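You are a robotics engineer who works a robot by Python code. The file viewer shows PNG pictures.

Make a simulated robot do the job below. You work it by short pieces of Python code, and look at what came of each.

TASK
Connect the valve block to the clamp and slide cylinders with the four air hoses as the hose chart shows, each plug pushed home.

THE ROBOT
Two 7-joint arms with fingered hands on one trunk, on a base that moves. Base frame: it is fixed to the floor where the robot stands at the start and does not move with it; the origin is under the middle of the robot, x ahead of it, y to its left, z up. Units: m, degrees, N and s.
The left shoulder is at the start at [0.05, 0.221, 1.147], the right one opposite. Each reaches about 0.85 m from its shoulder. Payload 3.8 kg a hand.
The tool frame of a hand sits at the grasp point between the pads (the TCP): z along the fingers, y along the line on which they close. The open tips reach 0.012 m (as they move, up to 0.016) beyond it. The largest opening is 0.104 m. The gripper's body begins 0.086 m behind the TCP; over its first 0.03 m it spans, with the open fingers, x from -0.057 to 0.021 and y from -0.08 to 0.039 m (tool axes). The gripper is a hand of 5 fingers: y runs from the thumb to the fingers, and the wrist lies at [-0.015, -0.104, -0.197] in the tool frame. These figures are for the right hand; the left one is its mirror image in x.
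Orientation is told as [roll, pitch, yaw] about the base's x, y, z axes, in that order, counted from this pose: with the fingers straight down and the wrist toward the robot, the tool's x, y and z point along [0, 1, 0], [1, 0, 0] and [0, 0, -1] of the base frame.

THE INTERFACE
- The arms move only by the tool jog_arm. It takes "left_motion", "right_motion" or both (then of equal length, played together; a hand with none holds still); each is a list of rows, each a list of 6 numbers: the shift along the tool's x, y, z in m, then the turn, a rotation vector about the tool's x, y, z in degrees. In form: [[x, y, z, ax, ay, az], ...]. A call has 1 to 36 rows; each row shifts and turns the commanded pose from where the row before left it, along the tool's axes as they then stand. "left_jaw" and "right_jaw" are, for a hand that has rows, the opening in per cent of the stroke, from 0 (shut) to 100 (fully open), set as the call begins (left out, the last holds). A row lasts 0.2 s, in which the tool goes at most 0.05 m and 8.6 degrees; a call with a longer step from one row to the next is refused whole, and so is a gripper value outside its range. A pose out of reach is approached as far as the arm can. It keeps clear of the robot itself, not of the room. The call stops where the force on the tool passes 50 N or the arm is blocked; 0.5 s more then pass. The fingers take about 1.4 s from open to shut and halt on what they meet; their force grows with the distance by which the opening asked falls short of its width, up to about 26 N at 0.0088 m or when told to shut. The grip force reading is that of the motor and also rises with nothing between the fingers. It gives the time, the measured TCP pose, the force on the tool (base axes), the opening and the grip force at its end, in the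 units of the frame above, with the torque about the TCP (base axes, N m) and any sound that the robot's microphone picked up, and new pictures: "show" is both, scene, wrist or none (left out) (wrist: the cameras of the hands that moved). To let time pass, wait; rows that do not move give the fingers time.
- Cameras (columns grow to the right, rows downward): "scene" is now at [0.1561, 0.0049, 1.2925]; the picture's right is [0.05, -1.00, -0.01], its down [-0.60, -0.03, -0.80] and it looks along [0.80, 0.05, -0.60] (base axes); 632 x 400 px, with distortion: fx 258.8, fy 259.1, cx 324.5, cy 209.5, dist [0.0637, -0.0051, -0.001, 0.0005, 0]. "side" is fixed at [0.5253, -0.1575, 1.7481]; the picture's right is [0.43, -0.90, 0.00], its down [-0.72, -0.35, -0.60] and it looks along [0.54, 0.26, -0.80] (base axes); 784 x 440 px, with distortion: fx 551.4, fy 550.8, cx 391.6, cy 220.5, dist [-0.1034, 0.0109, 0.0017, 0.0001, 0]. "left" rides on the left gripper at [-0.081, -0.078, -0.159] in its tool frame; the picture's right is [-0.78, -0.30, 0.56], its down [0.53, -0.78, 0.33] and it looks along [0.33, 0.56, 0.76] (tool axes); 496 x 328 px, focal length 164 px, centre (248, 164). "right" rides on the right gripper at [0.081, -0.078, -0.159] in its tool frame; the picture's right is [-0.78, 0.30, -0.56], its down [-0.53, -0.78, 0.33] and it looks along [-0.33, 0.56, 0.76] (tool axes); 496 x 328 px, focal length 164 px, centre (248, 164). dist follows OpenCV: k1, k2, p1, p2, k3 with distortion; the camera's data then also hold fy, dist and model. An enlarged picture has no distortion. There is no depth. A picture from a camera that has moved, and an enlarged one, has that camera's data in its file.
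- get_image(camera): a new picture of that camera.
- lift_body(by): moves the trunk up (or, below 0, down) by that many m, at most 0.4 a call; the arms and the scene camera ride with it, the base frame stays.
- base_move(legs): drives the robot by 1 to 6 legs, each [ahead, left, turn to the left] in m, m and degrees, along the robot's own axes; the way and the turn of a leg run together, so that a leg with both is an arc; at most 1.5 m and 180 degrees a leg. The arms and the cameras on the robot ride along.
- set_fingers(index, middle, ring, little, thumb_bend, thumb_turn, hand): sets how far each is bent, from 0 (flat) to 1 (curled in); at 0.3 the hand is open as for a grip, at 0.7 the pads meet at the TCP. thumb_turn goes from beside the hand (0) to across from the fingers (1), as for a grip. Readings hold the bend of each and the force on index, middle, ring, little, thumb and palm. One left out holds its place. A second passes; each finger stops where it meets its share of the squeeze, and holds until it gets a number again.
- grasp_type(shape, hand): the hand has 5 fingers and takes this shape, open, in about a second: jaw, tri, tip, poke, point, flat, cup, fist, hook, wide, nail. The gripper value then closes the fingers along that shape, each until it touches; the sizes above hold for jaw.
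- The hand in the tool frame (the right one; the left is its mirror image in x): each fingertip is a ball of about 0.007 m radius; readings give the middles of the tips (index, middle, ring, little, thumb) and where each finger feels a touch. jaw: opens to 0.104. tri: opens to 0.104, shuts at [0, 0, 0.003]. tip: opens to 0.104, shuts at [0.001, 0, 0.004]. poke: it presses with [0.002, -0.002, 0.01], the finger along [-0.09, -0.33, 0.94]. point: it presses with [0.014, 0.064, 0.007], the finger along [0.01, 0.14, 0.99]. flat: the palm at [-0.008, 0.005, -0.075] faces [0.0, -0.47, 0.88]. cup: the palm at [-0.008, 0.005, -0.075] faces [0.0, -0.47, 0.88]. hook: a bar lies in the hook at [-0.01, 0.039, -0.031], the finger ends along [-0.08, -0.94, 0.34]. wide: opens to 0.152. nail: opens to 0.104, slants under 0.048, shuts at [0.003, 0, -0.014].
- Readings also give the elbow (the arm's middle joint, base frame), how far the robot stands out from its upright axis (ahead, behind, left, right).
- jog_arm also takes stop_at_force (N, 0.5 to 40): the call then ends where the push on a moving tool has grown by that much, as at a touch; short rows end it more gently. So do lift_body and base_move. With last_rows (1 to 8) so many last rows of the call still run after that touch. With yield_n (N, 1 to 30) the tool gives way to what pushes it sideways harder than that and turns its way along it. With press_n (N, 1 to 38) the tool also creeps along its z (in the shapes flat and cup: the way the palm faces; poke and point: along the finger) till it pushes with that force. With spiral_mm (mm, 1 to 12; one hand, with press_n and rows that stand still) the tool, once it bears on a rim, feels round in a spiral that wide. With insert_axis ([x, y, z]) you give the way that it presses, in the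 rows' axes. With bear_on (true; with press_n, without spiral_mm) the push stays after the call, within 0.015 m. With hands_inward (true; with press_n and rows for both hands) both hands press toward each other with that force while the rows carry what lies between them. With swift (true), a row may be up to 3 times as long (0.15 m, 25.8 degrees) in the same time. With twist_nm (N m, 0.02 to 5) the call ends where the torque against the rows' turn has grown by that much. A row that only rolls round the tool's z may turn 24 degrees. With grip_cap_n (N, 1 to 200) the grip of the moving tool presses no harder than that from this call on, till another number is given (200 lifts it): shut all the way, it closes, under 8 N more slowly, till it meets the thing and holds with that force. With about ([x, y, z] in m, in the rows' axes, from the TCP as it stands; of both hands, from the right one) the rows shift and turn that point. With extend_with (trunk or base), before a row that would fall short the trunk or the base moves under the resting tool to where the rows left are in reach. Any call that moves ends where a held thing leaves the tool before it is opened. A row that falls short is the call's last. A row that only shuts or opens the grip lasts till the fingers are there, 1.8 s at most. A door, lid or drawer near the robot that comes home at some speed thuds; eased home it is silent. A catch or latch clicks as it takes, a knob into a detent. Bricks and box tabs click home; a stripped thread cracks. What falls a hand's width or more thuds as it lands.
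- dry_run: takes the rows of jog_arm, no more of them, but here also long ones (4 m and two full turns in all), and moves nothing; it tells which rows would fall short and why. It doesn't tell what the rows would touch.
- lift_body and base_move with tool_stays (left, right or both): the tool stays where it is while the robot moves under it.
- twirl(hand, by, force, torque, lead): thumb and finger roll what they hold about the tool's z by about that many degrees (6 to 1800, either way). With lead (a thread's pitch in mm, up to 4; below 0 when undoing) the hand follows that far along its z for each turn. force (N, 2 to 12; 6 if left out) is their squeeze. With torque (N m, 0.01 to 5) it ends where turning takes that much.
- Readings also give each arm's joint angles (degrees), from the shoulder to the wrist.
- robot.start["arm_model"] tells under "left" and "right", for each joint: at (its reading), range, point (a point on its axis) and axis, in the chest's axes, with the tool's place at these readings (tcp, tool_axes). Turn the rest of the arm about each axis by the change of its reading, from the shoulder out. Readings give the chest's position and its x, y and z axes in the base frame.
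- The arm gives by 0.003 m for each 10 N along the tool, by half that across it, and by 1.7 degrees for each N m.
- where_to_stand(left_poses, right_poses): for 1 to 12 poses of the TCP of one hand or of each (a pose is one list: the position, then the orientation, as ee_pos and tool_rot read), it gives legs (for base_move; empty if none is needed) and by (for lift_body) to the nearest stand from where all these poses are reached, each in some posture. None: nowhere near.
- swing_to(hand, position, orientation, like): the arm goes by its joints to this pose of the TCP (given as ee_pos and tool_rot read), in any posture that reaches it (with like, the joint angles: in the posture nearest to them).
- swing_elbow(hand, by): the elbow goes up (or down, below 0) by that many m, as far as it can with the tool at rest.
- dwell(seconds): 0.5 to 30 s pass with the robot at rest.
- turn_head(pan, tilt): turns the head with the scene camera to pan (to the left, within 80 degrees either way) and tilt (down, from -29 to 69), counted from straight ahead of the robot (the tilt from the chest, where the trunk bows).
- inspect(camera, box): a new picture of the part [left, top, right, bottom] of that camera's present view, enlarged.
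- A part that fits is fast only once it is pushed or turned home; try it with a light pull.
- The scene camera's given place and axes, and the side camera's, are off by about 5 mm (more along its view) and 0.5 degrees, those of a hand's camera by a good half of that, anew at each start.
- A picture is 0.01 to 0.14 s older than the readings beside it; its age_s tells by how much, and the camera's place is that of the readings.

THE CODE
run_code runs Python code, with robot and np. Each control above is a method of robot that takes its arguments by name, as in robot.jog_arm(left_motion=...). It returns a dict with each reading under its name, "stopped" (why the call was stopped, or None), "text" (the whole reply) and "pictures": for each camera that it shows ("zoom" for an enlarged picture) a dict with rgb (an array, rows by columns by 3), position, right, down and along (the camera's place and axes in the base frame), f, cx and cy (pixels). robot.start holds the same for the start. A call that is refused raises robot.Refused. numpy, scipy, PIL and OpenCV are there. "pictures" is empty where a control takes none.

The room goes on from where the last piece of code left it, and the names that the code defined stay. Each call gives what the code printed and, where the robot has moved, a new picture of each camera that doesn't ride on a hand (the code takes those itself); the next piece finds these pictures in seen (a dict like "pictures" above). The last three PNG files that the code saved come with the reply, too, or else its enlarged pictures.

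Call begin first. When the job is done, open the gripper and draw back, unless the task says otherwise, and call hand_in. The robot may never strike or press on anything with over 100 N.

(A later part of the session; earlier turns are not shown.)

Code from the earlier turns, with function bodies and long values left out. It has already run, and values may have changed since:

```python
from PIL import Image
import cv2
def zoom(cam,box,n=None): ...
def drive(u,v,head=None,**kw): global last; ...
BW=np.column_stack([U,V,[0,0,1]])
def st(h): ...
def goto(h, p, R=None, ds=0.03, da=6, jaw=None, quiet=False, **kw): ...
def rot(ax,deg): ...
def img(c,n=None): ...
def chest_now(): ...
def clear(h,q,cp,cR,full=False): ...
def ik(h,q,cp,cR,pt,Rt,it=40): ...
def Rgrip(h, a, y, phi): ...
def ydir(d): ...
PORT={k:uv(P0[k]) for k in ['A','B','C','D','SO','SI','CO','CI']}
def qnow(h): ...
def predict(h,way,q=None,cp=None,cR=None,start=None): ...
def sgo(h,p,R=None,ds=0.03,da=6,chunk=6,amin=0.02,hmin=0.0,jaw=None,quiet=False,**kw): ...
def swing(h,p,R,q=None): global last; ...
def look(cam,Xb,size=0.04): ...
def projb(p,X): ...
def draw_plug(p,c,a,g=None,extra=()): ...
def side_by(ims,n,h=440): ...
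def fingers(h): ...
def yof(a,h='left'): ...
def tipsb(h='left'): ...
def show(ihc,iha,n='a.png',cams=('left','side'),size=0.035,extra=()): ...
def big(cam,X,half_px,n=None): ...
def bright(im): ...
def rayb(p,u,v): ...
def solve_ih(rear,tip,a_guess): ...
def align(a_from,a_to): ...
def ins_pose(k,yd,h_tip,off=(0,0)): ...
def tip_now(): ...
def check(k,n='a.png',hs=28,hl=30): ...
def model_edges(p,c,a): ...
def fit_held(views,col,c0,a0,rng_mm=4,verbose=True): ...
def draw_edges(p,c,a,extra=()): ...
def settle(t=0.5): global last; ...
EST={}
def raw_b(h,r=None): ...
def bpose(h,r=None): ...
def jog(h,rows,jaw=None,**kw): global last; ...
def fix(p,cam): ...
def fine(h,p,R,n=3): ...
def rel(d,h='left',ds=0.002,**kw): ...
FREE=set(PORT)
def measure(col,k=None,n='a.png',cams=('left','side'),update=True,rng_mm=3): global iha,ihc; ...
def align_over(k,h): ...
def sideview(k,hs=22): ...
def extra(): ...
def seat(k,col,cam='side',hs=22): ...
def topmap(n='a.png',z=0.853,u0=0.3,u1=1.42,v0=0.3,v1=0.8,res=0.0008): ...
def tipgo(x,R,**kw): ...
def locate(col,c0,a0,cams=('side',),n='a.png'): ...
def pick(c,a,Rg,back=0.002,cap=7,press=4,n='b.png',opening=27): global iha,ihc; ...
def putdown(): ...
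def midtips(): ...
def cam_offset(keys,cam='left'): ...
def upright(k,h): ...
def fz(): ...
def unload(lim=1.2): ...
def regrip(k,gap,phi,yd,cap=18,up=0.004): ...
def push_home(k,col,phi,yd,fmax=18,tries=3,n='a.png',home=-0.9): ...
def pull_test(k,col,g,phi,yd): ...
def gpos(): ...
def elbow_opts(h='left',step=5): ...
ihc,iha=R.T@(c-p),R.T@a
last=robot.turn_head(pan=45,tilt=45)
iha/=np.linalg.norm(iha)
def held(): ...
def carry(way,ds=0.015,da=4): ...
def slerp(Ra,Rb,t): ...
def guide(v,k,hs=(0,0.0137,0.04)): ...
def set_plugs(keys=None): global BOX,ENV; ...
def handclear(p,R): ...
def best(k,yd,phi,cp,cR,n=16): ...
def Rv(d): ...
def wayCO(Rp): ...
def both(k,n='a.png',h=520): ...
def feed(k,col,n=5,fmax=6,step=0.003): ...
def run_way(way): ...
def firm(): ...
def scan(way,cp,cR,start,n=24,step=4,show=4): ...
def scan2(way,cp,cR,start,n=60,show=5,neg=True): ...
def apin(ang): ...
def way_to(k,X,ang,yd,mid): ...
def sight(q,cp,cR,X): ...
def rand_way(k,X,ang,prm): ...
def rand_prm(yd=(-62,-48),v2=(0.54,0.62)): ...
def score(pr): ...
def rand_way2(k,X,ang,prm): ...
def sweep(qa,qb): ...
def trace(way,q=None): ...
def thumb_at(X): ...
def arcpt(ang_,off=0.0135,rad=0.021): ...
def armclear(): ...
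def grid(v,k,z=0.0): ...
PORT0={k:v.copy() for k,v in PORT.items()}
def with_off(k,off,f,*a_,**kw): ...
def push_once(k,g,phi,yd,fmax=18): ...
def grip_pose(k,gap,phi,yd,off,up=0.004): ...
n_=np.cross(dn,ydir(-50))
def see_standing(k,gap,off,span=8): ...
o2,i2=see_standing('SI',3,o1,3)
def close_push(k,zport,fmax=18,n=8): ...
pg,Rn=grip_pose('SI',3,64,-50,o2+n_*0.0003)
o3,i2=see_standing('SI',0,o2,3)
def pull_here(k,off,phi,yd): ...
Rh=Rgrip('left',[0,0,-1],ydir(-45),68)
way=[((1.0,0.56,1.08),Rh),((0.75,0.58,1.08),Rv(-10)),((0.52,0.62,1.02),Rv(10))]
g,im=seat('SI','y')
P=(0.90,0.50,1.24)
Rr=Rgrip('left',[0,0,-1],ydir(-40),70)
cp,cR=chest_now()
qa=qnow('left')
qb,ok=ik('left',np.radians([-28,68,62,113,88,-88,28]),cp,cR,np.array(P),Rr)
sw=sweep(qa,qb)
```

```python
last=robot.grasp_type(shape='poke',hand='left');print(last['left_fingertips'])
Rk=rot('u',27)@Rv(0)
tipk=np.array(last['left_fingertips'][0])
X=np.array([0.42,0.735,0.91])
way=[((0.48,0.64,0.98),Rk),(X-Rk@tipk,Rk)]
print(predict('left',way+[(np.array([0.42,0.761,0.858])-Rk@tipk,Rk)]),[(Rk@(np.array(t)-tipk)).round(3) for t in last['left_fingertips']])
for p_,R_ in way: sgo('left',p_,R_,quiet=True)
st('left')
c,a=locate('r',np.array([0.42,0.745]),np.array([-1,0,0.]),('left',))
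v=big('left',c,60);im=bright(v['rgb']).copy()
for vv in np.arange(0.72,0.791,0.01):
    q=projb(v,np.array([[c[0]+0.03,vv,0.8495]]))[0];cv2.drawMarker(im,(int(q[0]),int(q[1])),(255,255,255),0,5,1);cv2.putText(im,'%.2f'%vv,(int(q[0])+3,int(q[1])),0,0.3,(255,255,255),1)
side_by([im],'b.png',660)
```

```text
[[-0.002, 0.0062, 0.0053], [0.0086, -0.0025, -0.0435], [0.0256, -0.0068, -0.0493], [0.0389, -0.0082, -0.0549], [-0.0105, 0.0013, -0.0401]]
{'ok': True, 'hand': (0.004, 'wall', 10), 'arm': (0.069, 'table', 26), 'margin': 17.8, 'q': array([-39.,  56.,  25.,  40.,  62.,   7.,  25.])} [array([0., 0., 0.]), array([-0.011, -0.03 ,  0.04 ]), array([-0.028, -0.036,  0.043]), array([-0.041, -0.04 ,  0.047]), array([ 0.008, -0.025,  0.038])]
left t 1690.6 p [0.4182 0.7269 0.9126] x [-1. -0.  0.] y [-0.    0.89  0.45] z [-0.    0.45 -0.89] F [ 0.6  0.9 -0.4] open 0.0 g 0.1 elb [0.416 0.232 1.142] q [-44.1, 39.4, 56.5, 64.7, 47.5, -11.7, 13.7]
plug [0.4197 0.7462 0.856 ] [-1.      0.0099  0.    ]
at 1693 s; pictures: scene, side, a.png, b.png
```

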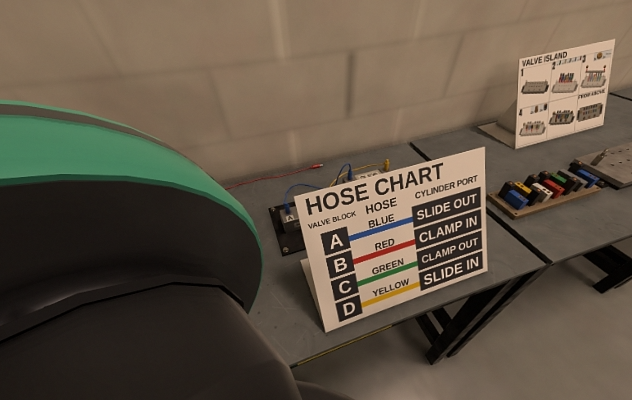

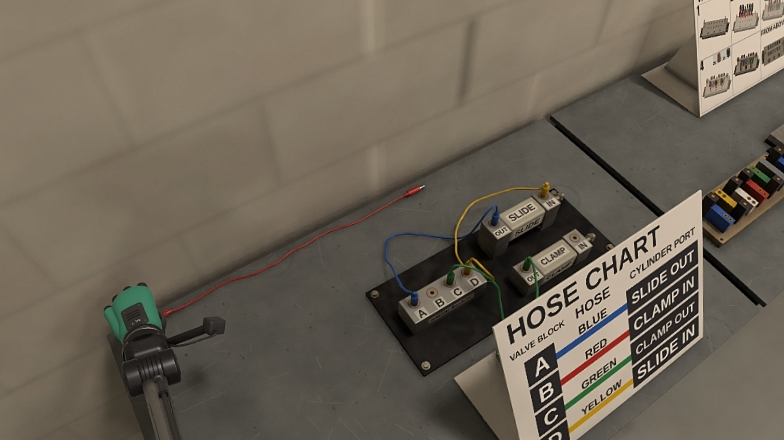

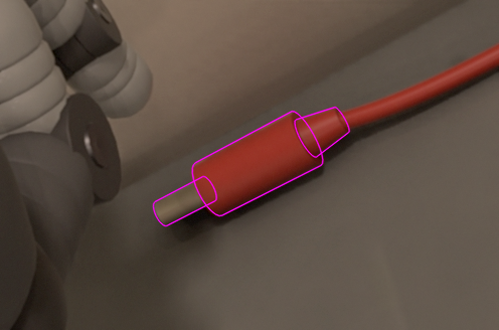

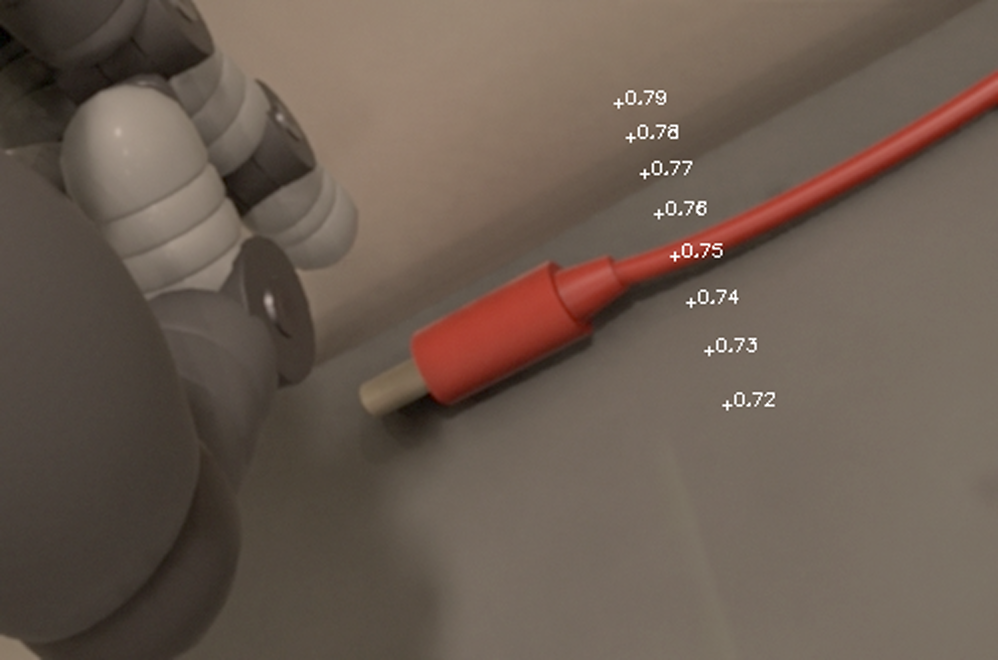

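```python
for yw in(0,15,25):
    Rk2=rot('u',27)@Rv(yw)
    print(yw,predict('left',[(np.array([0.421,0.762,0.89])-Rk2@tipk,Rk2),(np.array([0.421,0.762,0.858])-Rk2@tipk,Rk2),(np.array([0.421,0.70,0.858])-Rk2@tipk,Rk2)]))
Rk=rot('u',27)@Rv(20)
def ptip(X,**kw): return goto('left',np.array(X)-Rk@tipk,Rk,quiet=True,**kw)
ptip((0.421,0.745,0.895),ds=0.01,da=4)
ptip((0.421,0.7625,0.885),ds=0.004,stop_at_force=3);fingers('left')
ptip((0.421,0.7625,0.8595),ds=0.003,stop_at_force=3);fingers('left');st('left');print(tipsb()[0])
side_by([draw_plug(look('left',c,0.035),c,a,extra=tipsb()[:1])],'a.png')
```

```text
0 {'ok': True, 'hand': (0.003, 'wall', 10), 'arm': (0.069, 'table', 26), 'margin': 22.1, 'q': array([-40.,  32.,  55.,  64.,  51.,  -7.,   4.])}
15 {'ok': True, 'hand': (0.004, 'wall', 10), 'arm': (0.068, 'table', 26), 'margin': 30.6, 'q': array([-23.,  23.,  67.,  69.,  20., -19.,  20.])}
25 {'ok': True, 'hand': (0.005, 'wall', 10), 'arm': (0.069, 'table', 26), 'margin': 30.4, 'q': array([-13.,  20.,  73.,  71.,   6., -25.,  28.])}
left open 0.0 grip 0.1 tips [-0.0018, 0.0005, 0.003] [-0.0068, -0.0028, -0.041] ff [0.1, 0.0, 0.0, 0.0, 0.1, 0.0] F [ 0.6 -0.4  0. ]
left open 0.0 grip 0.1 tips [-0.0018, 0.0005, 0.003] [-0.0068, -0.0028, -0.041] ff [0.1, 0.1, 0.1, 0.0, 0.0, 0.0] F [0.  0.4 0.1]
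left t 1700.4 p [0.4215 0.7542 0.8613] x [-0.94 -0.3  -0.15] y [-0.34  0.84  0.43] z [ 0.    0.45 -0.89] F [0.  0.4 0.1] open 0.0 g 0.1 elb [0.511 0.262 1.082] q [-12.1, 36.2, 66.0, 48.8, 14.9, -16.3, 23.3]
[0.4231 0.7565 0.8591]
at 1701 s; pictures: scene, side, a.png
```

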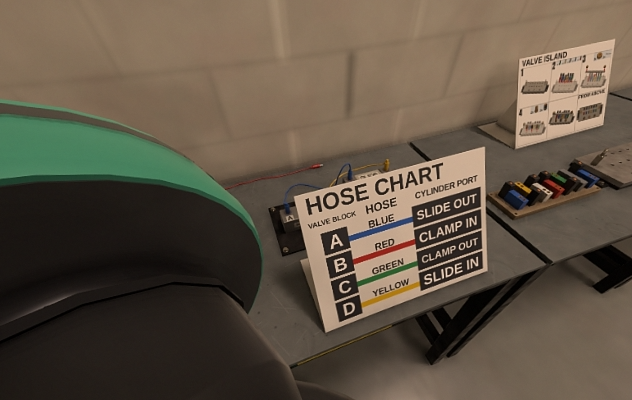

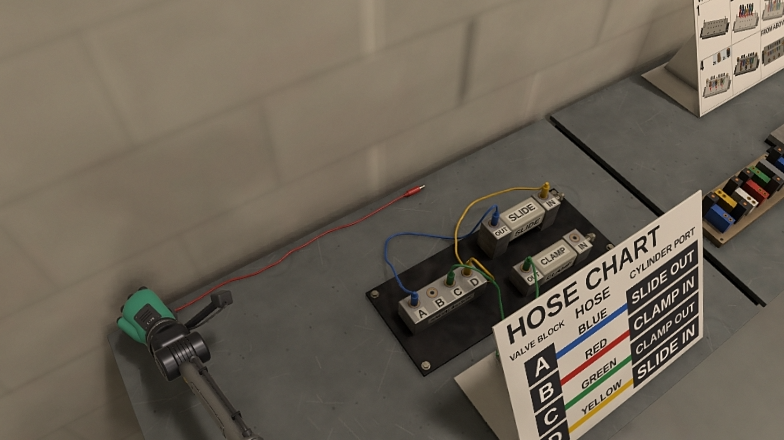

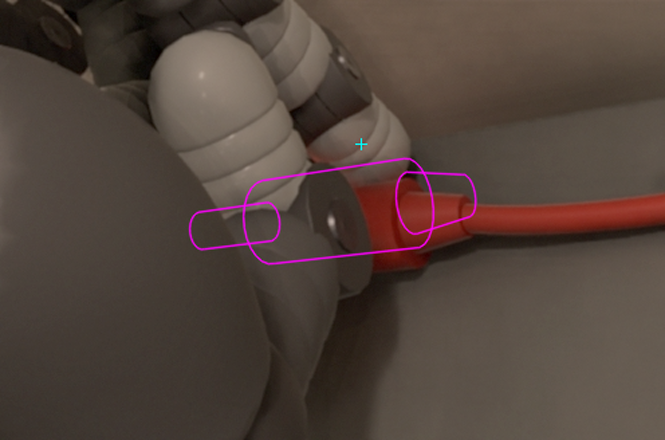

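```python
rel([0.001,-0.002,-0.001]);rel([0.002,-0.05,0],ds=0.004);fingers('left')
rel([0,0.003,0.004]);rel([0,0,0.06],ds=0.012)
sgo('left',(0.43,0.67,0.95),Rv(10),quiet=True)
last=robot.grasp_type(shape='tip',hand='left');jog('left',[[0]*6]*4,25,grip_cap_n=8)
c,a=locate('r',np.array([0.425,0.695]),apin(195),('left',));ang=np.degrees(np.arctan2(a[1],a[0]))%360;print(ang);st('left')
```

```text
left open 0.0 grip 0.0 tips [-0.0018, 0.0005, 0.003] [-0.0068, -0.0028, -0.041] ff [0.2, 0.1, 0.0, 0.0, 0.0, 0.0] F [0.2 1.  1.4]
plug [0.4262 0.6923 0.856 ] [-0.9588 -0.2841  0.    ]
196.50761627389434
left t 1714.2 p [0.4312 0.6702 0.9498] x [-0.98 -0.18 -0.  ] y [-0.18  0.98  0.  ] z [ 0.  0. -1.] F [-1.1  0.7 -0.6] open 0.026 g 0.0 elb [0.442 0.237 1.111] q [-31.6, 37.3, 73.1, 77.4, 34.7, -63.7, 13.5]
at 1714 s; pictures: scene, side, a.png
```

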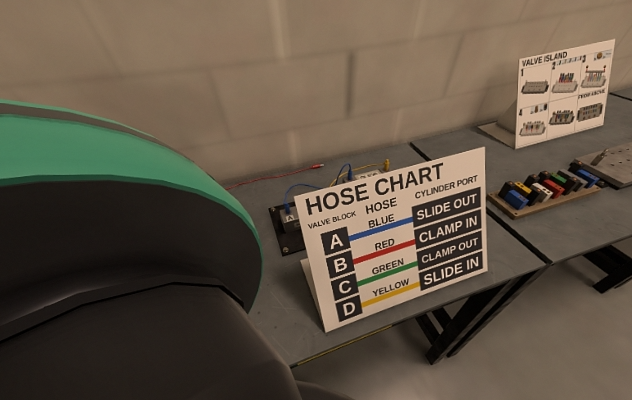

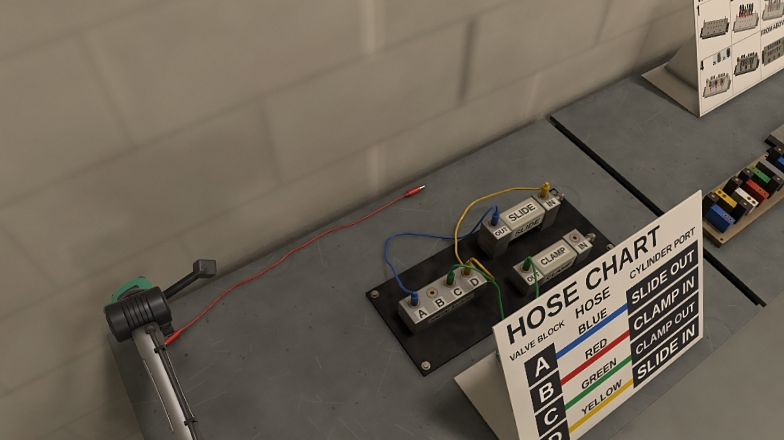

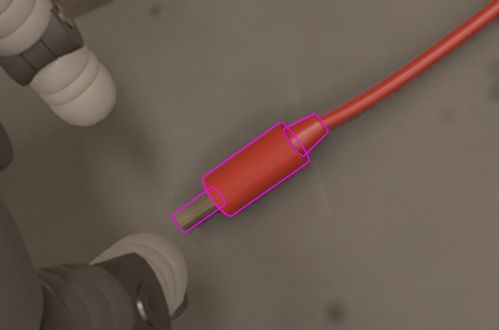

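```python
sgo('left',c+[0,0,.06],Rv(ang-180),quiet=True)
c,a=locate('r',c,a,('left',));ang=np.degrees(np.arctan2(a[1],a[0]))%360
pick(c,a,Rv(ang-180),back=0.0,cap=7,opening=25)
carry([((0.39,0.62,0.872),Rv(12)),((0.385,0.50,0.872),Rv(6)),((0.39,0.36,0.872),Rv(2))],ds=0.012)
p,R=bpose('left');c,a=p+R@ihc,R@iha
putdown();a[2]=0;a/=np.linalg.norm(a)
c,a=locate('r',c,a,('left',),n='b.png')
topmap('a.png',u0=0.3,u1=1.3,v0=0.33,v1=0.8);st('left')
```

```text
plug [0.4248 0.6938 0.856 ] [-0.9602 -0.2795  0.    ]
left open 0.0278 grip 0.1 tips [0.0006, 0.0194, 0.004] [0.0002, -0.0207, 0.0029] ff [4.2, 0.0, 0.0, 0.0, 0.4, 0.0] F [-1.4  0.3  3.4]
(array([0.4188, 0.7132, 0.8589]), array([0.4303, 0.6748, 0.8598]))
STOPPED: stopped in row 3 (left hand): the held thing left the tool; the commanded pose is now the measured one
left open 0.0213 grip 6.5 tips [-0.0012, 0.0122, 0.0021] [-0.0005, -0.0124, 0.0007] ff [2.9, 0.0, 0.0, 0.1, 2.4, 0.0] F [ 0.2 -0.1  1.7]
left open 0.0106 grip 7.3 tips [-0.0009, 0.0109, 0.0038] [-0.0006, -0.0102, 0.0018] ff [4.6, 0.1, 0.1, 0.1, 4.7, 0.0] F [ 0.6 -0.4 -0.1]
in hand [ 0.0008 -0.0009  0.0042] [ 1.     -0.0022 -0.0035]
left open 0.012 grip 6.6 tips [-0.0009, 0.0109, 0.0038] [-0.0006, -0.0102, 0.0018] ff [5.1, 0.0, 0.1, 0.1, 5.1, 0.0] F [ 0.2  0.2 -0.4]
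left open 0.0108 grip 7.7 tips [-0.0009, 0.0109, 0.0038] [0.0, -0.011, 0.0009] ff [4.6, 0.0, 0.0, 0.0, 5.0, 0.1] F [-0.  -0.9 -0.1]
left open 0.0115 grip 6.6 tips [0.0001, 0.0112, 0.0031] [0.0, -0.011, 0.0009] ff [4.5, 0.0, 0.0, 0.1, 4.7, 0.0] F [ 0.2 -0.6 -0.6]
left open 0.0108 grip 6.3 tips [0.0001, 0.0112, 0.0031] [-0.0013, -0.0109, 0.0013] ff [4.7, 0.0, 0.0, 0.0, 4.9, 0.1] F [-0.1  1.   0.9]
plug [0.391  0.3589 0.856 ] [-0.9818 -0.1899  0.    ]
left t 1740.6 p [0.3919 0.3603 0.9144] x [-1.   -0.03 -0.01] y [-0.03  1.   -0.01] z [ 0.01 -0.01 -1.  ] F [-0.5  0.1  1. ] open 0.0292 g 0.1 elb [ 0.419 -0.062  1.179] q [-66.8, -17.5, 69.1, 124.0, 57.3, -44.1, -0.3]
at 1743 s; pictures: scene, side, b.png, a.png
```

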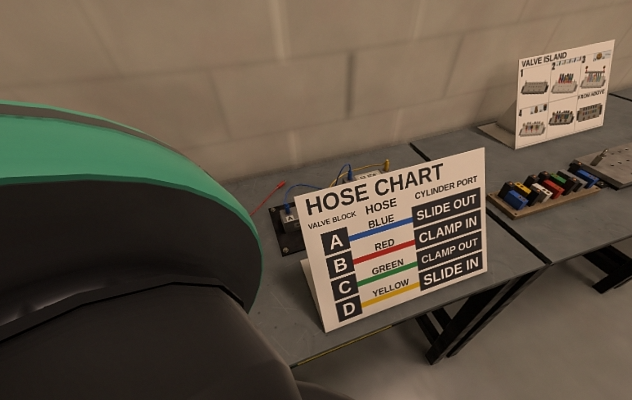

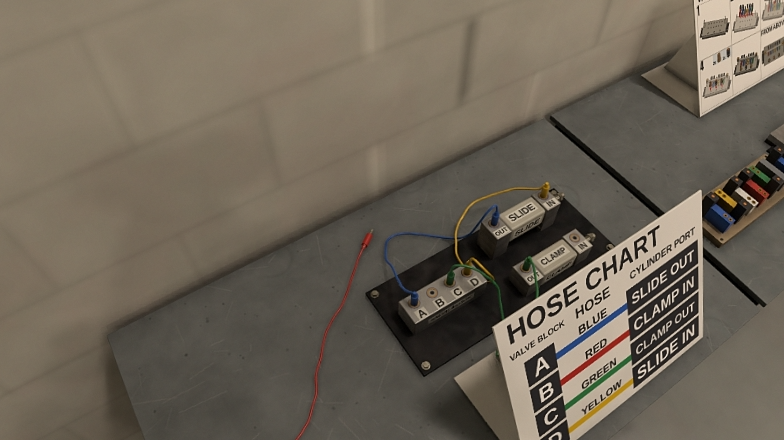

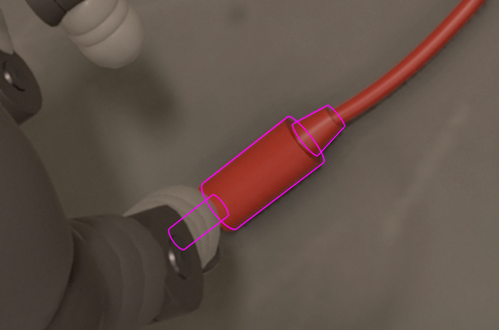

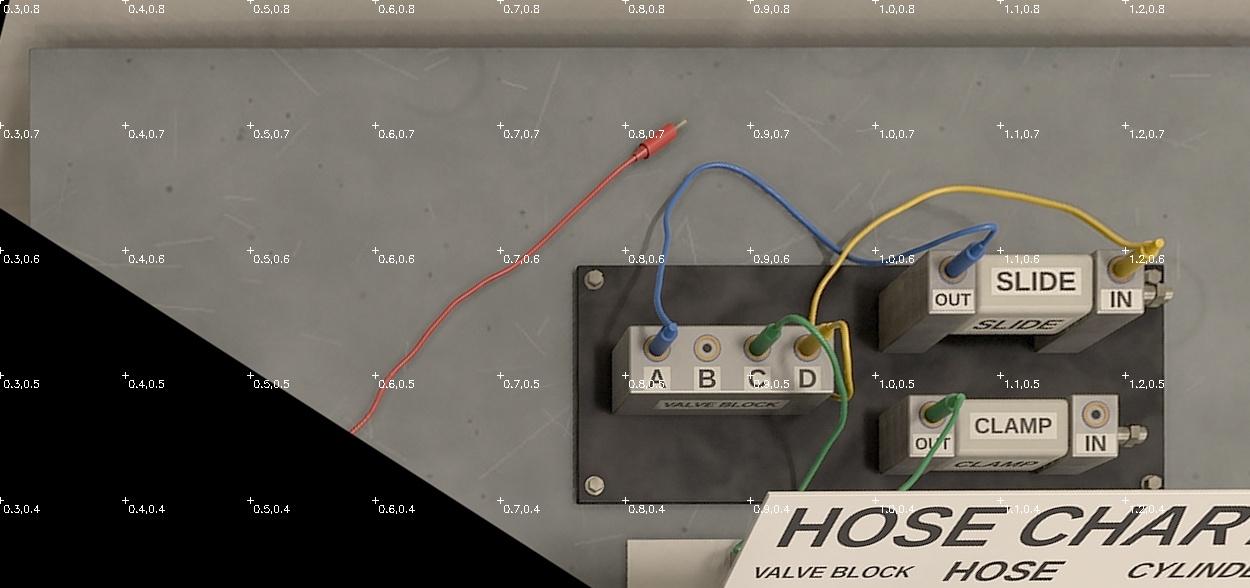

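```python
for yd in(-70,-80,-90,-100):
    print(yd,[(phi,handclear(PORT['B']+[0,0,h_],Rgrip('left',[0,0,-1],ydir(yd),phi))) for phi,h_ in((50,0.024),(60,0.014),(66,0.014))])
Rp=Rgrip('left',a,yof(a),52);Rm=Rgrip('left',[0,0,-1],ydir(-90),52)
sgo('left',c+[0,0,.07],Rp)
wayB=[((0.44,0.37,0.91),slerp(Rp,Rm,.2)),((0.56,0.40,0.94),slerp(Rp,Rm,.55)),((0.70,0.43,0.98),slerp(Rp,Rm,.85)),((0.82,0.45,1.0),Rm),(PORT['B']+[0,0,.075],Rm),(PORT['B']+[0,0,.024],Rm)]
trace([(c+[0,0,.004],Rp)]+wayB)
c2,a2=locate('r',c,a,('left',));print(c,a)
```

```text
-70 [(50, (0.006, 'plugA', 11)), (60, (-0.001, 'plugA', 11)), (66, (0.001, 'plugA', 11))]
-80 [(50, (0.009, 'plugA', 11)), (60, (0.001, 'plugA', 11)), (66, (0.001, 'plugA', 11))]
-90 [(50, (0.01, 'plugC', 10)), (60, (0.001, 'plugC', 10)), (66, (0.0, 'plugC', 10))]
-100 [(50, (0.007, 'plugC', 10)), (60, (-0.002, 'plugC', 10)), (66, (-0.001, 'plugC', 10))]
left t 1747.3 p [0.3915 0.3586 0.9257] x [-0.6  -0.12  0.79] y [-0.2   0.98  0.  ] z [-0.78 -0.15 -0.61] F [ 0.4 -0.1  0.8] open 0.0292 g 0.1 elb [0.392 0.013 1.144] q [-62.1, -0.2, 41.3, 131.8, -24.2, -85.9, 36.3]
   err 0.0006 0.5 [(0.077, 'table', 0), (0.136, 'table', 26)]
   [0.39 0.36 0.86] True [-57.   1.  36. 120. -30. -81.  42.] 5.0 (0.071, 'table', 26) (0.013, 'table', 0)
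   [0.44 0.37 0.91] True [-65.   0.  49. 135.   3. -74.  18.] 1.1 (0.087, 'table', 26) (0.028, 'table', 10)
   [0.56 0.4  0.94] True [-62.  18.  63. 127.  61. -77. -11.] 1.1 (0.17, 'table', 26) (0.072, 'table', 10)
   [0.7  0.43 0.98] True [-43.  43.  54. 103.  94. -87. -26.] 5.7 (0.187, 'chart', 26) (0.09, 'plugA', 6)
   [0.82 0.45 1.  ] True [-15.  59.  25.  81. 110. -87. -34.] 25.6 (0.127, 'wall', 25) (0.055, 'plugA', 7)
   [0.85 0.5  0.98] True [ 11.  60.   3.  59. 108. -90. -42.] 25.1 (0.078, 'wall', 25) (0.057, 'plugC', 6)
   [0.85 0.5  0.93] True [ 16.  56.  -1.  50. 105. -89. -49.] 25.5 (0.077, 'wall', 25) (0.01, 'plugC', 10)
plug [0.3886 0.3584 0.856 ] [-0.9791 -0.2033  0.    ]
[0.391  0.3589 0.856 ] [-0.9818 -0.1899  0.    ]
at 1748 s; pictures: scene, side, a.png
```

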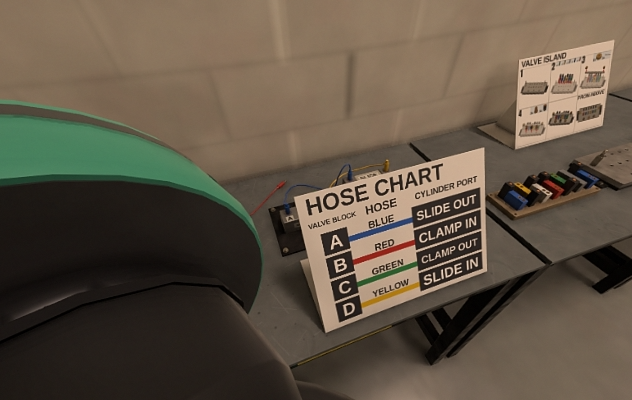

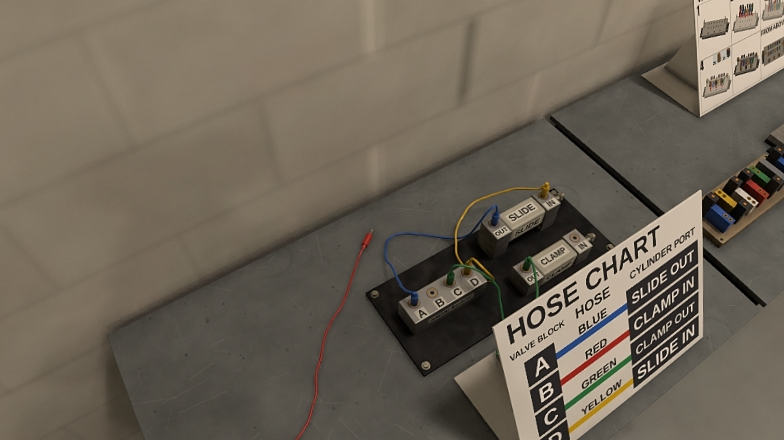

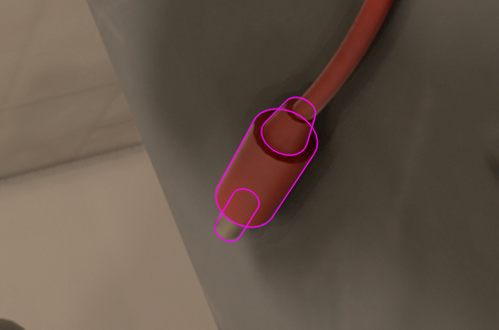

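```python
a=(a+a2)/np.linalg.norm(a+a2);Rp=Rgrip('left',a,yof(a),52)
pick(c,a,Rp,back=0.002,cap=7);firm();assert held()>0.02
pi_,Ri=ins_pose('B',-86,0.024)
wayB=[((0.43,0.36,0.94),slerp(Rp,Ri,.2)),((0.55,0.37,1.0),slerp(Rp,Ri,.55)),((0.69,0.42,1.02),slerp(Rp,Ri,.85)),((0.82,0.45,1.02),Ri),(pi_+[0,0,.02],Ri),(pi_,Ri)]
print(predict('left',wayB))
ims=[]
for w_ in wayB[:4]:
    carry([w_]);ims.append(zoom('side',[230,190,560,440])['rgb'])
side_by(ims[1:],'a.png',330)
```

```text
left open 0.0268 grip 0.0 tips [0.0001, 0.0208, 0.0041] [0.0009, -0.0216, 0.0026] ff [1.5, 0.0, 0.0, 0.0, 2.3, 0.0] F [-0.5  0.9  3.2]
(array([0.3883, 0.3807, 0.8577]), array([0.3972, 0.3392, 0.8591]))
left open 0.0081 grip 7.1 tips [0.0002, 0.0123, 0.0044] [0.0007, -0.0102, 0.002] ff [10.8, 0.2, 0.1, 0.0, 5.7, 0.0] F [-0.2  1.3  4.7]
left open 0.0056 grip 3.6 tips [-0.0006, 0.0131, 0.0044] [-0.0002, -0.0112, 0.0024] ff [3.9, 0.0, 0.0, 0.1, 4.0, 0.0] F [ 0.4 -0.1 -0.7]
in hand [-0.0007 -0.0023  0.0048] [ 0.6102 -0.0025  0.7923]
left open 0.0068 grip 4.7 tips [-0.0014, 0.0121, 0.0033] [-0.0002, -0.0112, 0.0024] ff [5.2, 0.1, 0.0, 0.0, 5.2, 0.0] F [0.6 0.1 0.3]
{'ok': True, 'hand': (0.039, 'plugC', 10), 'arm': (0.085, 'wall', 25), 'margin': 1.1, 'q': array([  8.,  59.,   5.,  59., 108., -86., -42.])}
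left open 0.0068 grip 4.4 tips [-0.0014, 0.0121, 0.0033] [-0.0002, -0.0112, 0.0024] ff [5.1, 0.1, 0.0, 0.0, 5.1, 0.1] F [-0.6  0.1 -0.4]
left open 0.0067 grip 4.4 tips [-0.0014, 0.0121, 0.0033] [-0.0002, -0.0112, 0.0024] ff [5.2, 0.0, 0.1, 0.0, 5.1, 0.0] F [-0.3 -0.2 -0.3]
left open 0.0067 grip 4.7 tips [-0.0014, 0.0121, 0.0033] [-0.0002, -0.0112, 0.0024] ff [5.0, 0.0, 0.0, 0.0, 4.9, 0.0] F [-1.  -0.7  0.6]
left open 0.0059 grip 5.1 tips [0.0002, 0.0123, 0.0045] [-0.0002, -0.0096, 0.0027] ff [4.9, 0.0, 0.0, 0.0, 4.8, 0.0] F [ 0.8  0.6 -0.7]
at 1770 s; pictures: scene, side, b.png, a.png
```

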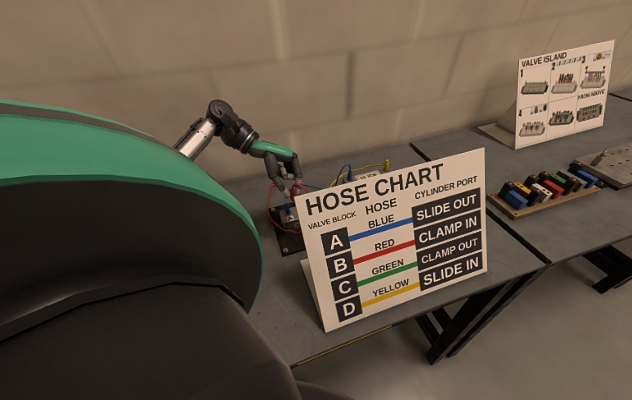

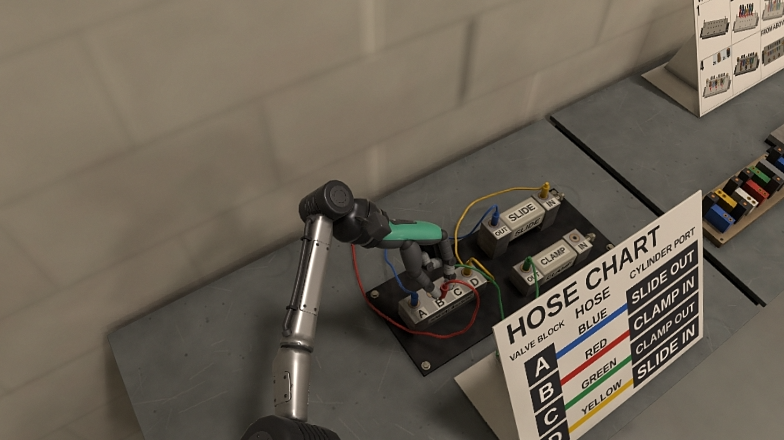

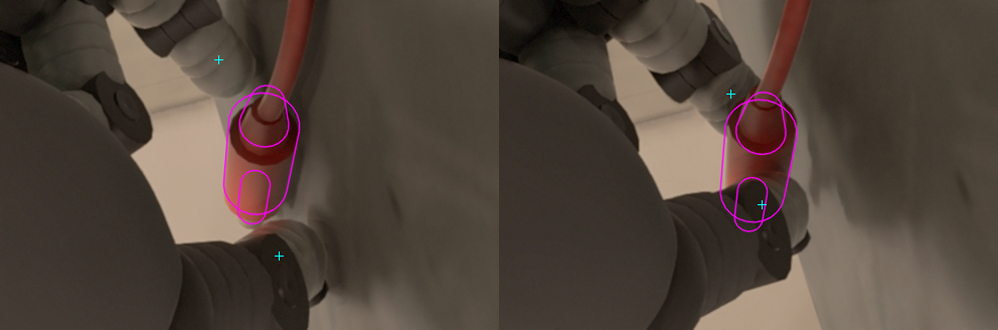

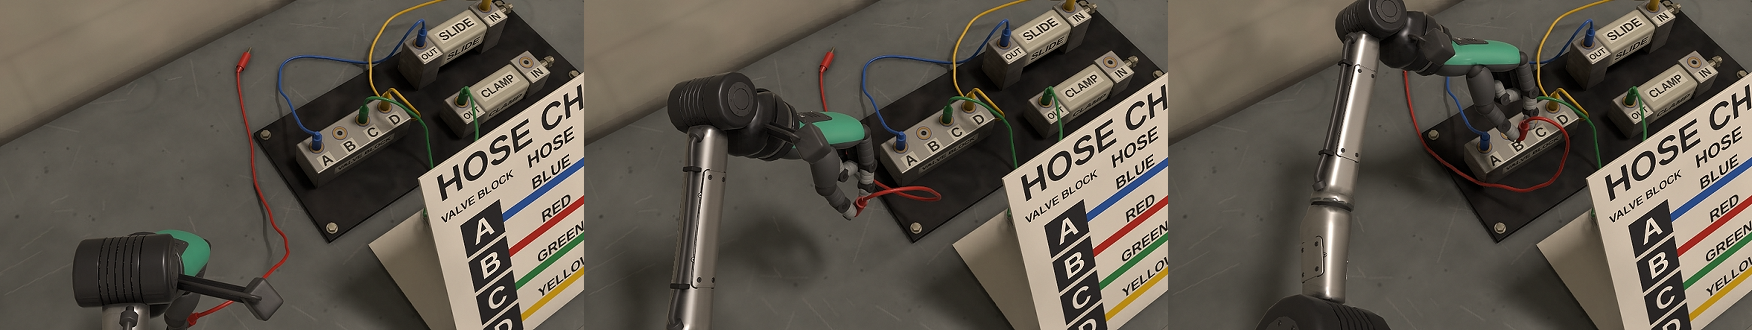

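```python
dt=cam_offset(['B','CI'])
carry(wayB[4:],ds=0.01);fine('left',pi_,Ri,2);settle();fingers('left')
vs=measure('r','B',rng_mm=4)
```

```text
cam off [0.2 0.2 0.2] [('B', 0.07, [-3.2, 6.5]), ('CI', 0.93, [-1.0, -0.3])]
left open 0.0059 grip 4.9 tips [0.0002, 0.0123, 0.0045] [-0.0002, -0.0096, 0.0027] ff [4.9, 0.1, 0.1, 0.0, 4.7, 0.0] F [-0.8 -0.5 -1.1]
left open 0.0059 grip 4.8 tips [0.0002, 0.0123, 0.0045] [-0.0002, -0.0096, 0.0027] ff [4.9, 0.0, 0.0, 0.0, 4.8, 0.0] F [ 0.6  0.8 -0.6]
left open 0.0059 grip 3.6 tips [0.0002, 0.0123, 0.0045] [-0.0002, -0.0096, 0.0027] ff [4.9, 0.0, 0.0, 0.1, 4.7, 0.0] F [ 0.4  0.3 -1.3]
  cam off [0.5 0.2 0.8] [('B', 0.26, [-1.2, 2.6]), ('CI', 0.9, [-3.5, 0.1])]
[(np.float64(1.01), [0.6, -1.5, -1.6, 2.0, -1.4]), (np.float64(1.01), [0.6, -1.5, -1.6, 2.0, -1.4]), (np.float64(1.01), [0.6, -1.5, -1.7, 1.9, -1.4])]
in hand [-0.0009  0.001   0.0069] [ 0.6867 -0.0648  0.724 ] axis [-0.068  0.094 -0.993]
tip-port mm [-0.3  1.1 23.4]
at 1778 s; pictures: scene, side, a.png
```

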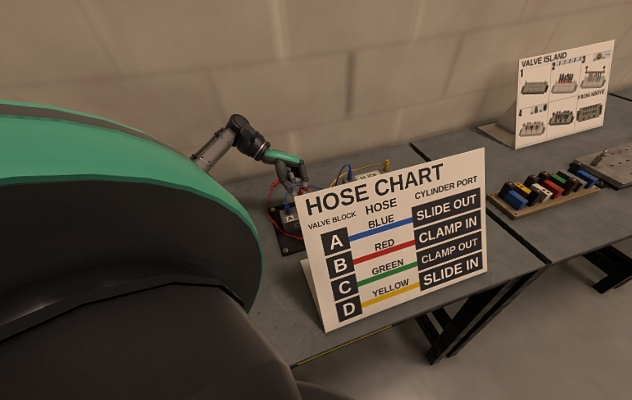

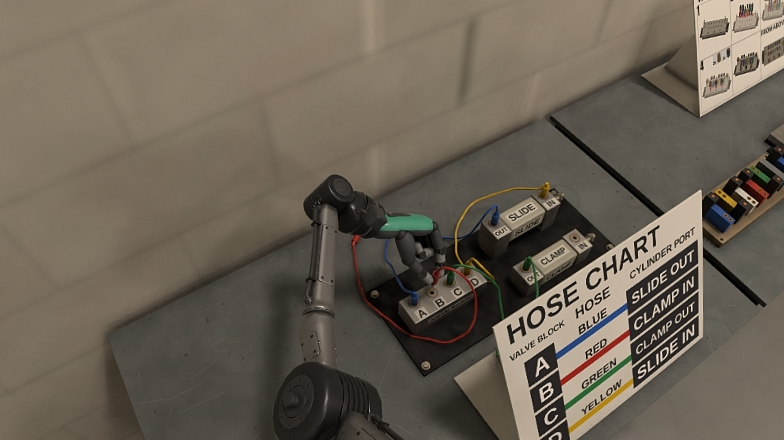

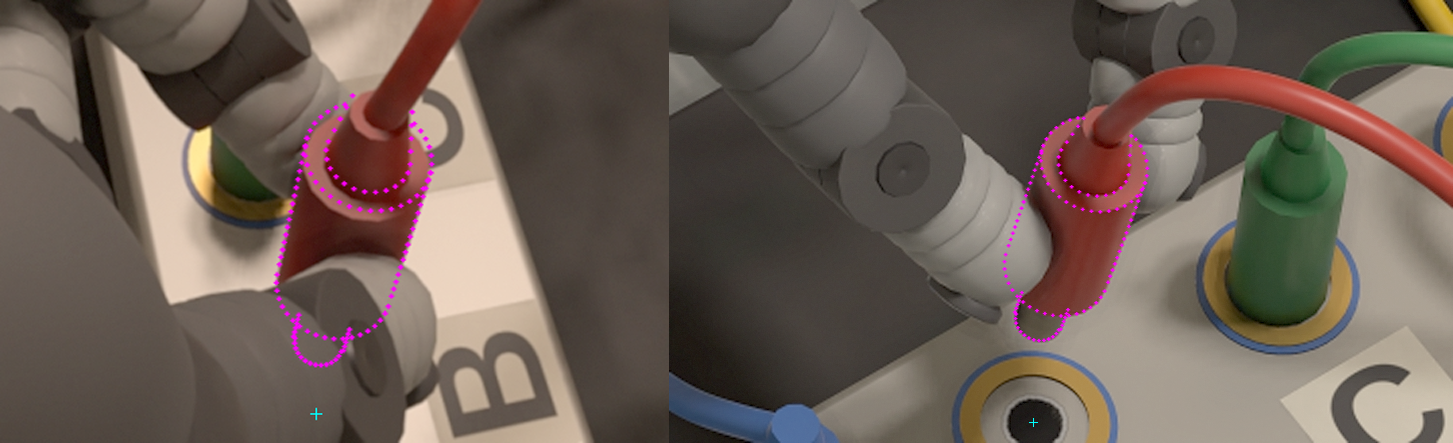

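```python
upright('B',.012);settle();print(clear('left',qnow('left'),*chest_now(),1))
vs=measure('r','B',n='b.png')
upright('B',.007);align_over('B',.003);settle();fingers('left');both('B');st('left');print(clear('left',qnow('left'),*chest_now(),1))
```

```text
[(0.027, 'plugA', 11), (0.067, 'wall', 25)]
  cam off [0.3 0.4 0.4] [('B', 0.09, [-6.5, 3.1]), ('CI', 0.89, [-1.8, -0.5])]
[(np.float64(1.29), [-0.3, -0.1, -1.2, 0.0, 0.1]), (np.float64(1.29), [-0.4, -0.1, -1.1, 0.0, 0.0]), (np.float64(1.39), [-0.4, -0.4, -0.6, -0.2, -0.1])]
in hand [-0.0002  0.0006  0.0078] [ 0.6874 -0.0619  0.7236] axis [-0.001 -0.001 -1.   ]
tip-port mm [-0.2  0.1 11.3]
left open 0.0059 grip 5.1 tips [0.0002, 0.0123, 0.0045] [-0.0002, -0.0096, 0.0027] ff [4.9, 0.0, 0.0, 0.0, 4.6, 0.0] F [-0.5  0.5  0.1]
tip [-0.  -0.3  2.7] [ 0.001  0.001 -1.   ]
left t 1786.7 p [0.8444 0.5049 0.9396] x [-0.01  0.73 -0.69] y [1.   0.07 0.06] z [ 0.1  -0.68 -0.72] F [-0.5  0.5  0.1] open 0.0059 g 5.1 elb [0.6   0.342 1.131] q [17.1, 50.2, 11.0, 45.8, 98.8, -94.9, -47.6]
[(0.021, 'plugA', 11), (0.067, 'wall', 25)]
at 1787 s; pictures: scene, side, b.png, a.png
```

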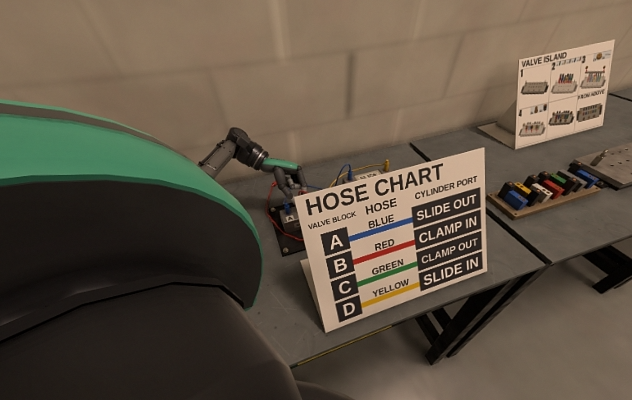

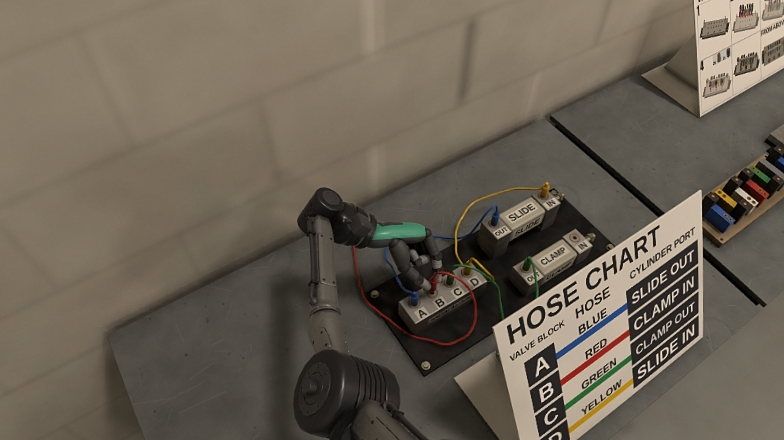

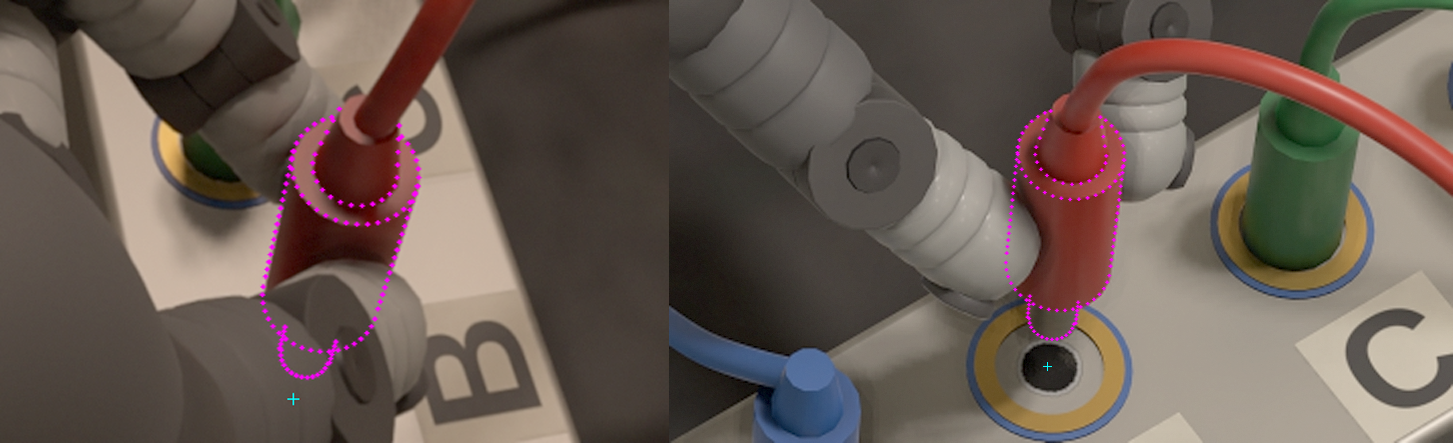

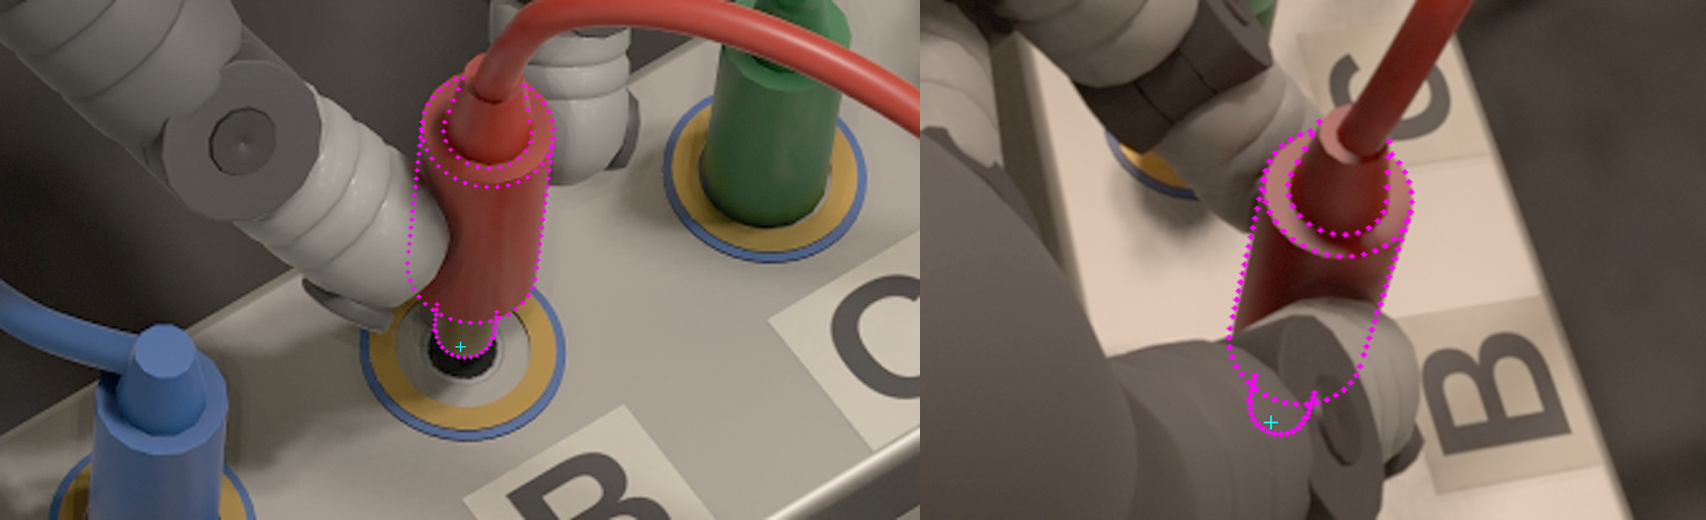

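```python
feed('B','r',n=5,fmax=5.5);g,im=seat('B','r');fingers('left');print(clear('left',qnow('left'),*chest_now(),1))
p,R=bpose('left');print('tips mid - port',((p+R@midtips()-PORT['B'])*1000).round(1))
```

```text
tip [-0.  -0.2 -0.6] F [ 0.  -0.6  0.1] 0.022
tip [-0.1 -0.2 -3.5] F [ 0.4 -0.7  0.6] 0.022
tip [-0.2 -0.2 -6.3] F [-0.8  0.4  2.5] 0.0214
tip [-0.5 -0.1 -9.2] F [ 0.6 -0.7  3.6] 0.0214
tip [ -0.3  -0.3 -11.6] F [-0.2 -0.1  6.4] 0.0223
seat B gap mm 6.0 score 0.35
left open 0.0055 grip 9.7 tips [-0.0011, 0.0122, 0.0045] [-0.0008, -0.01, 0.0024] ff [10.4, 0.1, 0.0, 0.0, 9.8, 0.0] F [-0.2 -0.1  6.4]
[(0.014, 'plugA', 11), (0.066, 'wall', 25)]
tips mid - port [-0.2  2.1 18.9]
at 1799 s; pictures: scene, side, a.png
```

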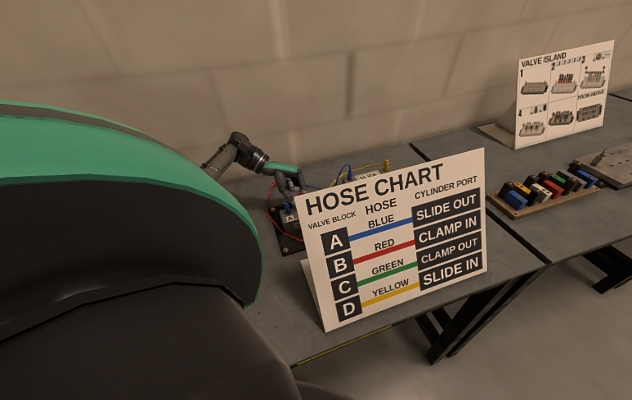

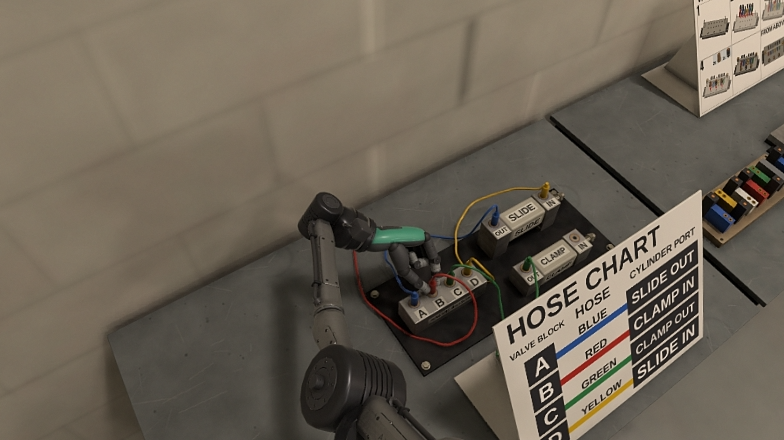

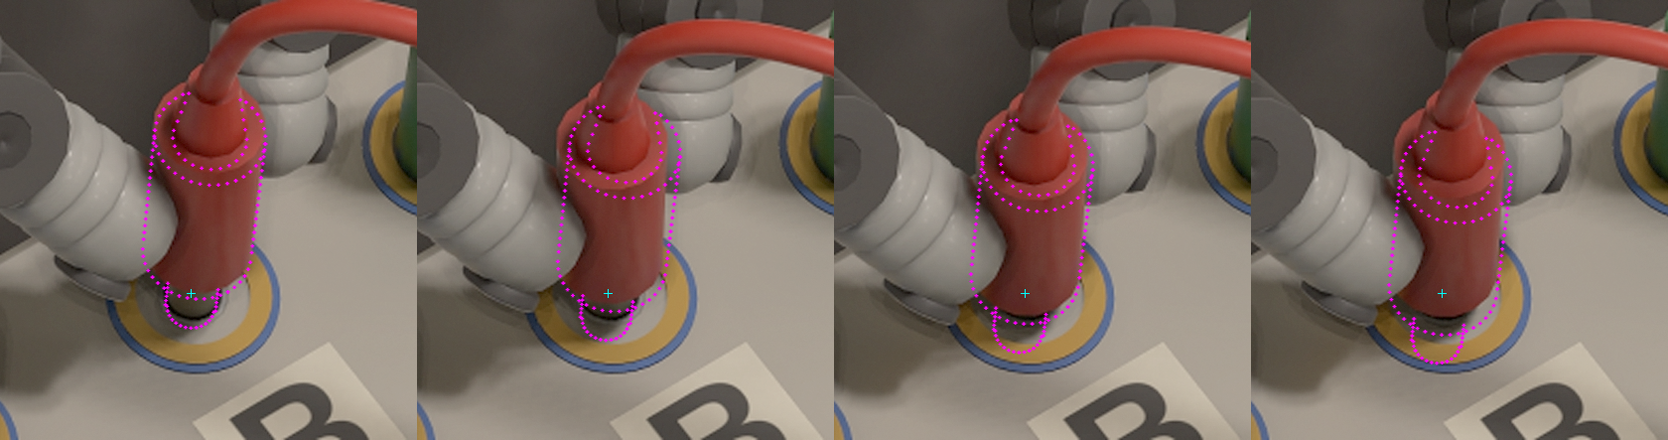

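```python
unload();jog('left',[[0]*6]*3,20);settle()
pg,Rn=grip_pose('B',6,57,-86,[0,0,0]);print(predict('left',[(pg,Rn),(pg-[0,0,.013],Rn)]))
sgo('left',pg,Rn,ds=0.004,da=2.5,quiet=True,hmin=-0.004);fine('left',pg,Rn,1);settle()
oB,i1=see_standing('B',6,[0,0,0],4);g,im=seat('B','r');side_by([i1,im],'a.png');print(oB)
```

```text
{'ok': True, 'hand': (0.006, 'plugA', 11), 'arm': (0.077, 'wall', 25), 'margin': 23.2, 'q': array([  7.,  51.,  13.,  60.,  95., -86., -45.])}
standing plug offset mm -2.4 -0.0 score 0.5
seat B gap mm 4.2 score 0.58
[-0.0024 -0.      0.    ]
at 1810 s; pictures: scene, side, a.png
```

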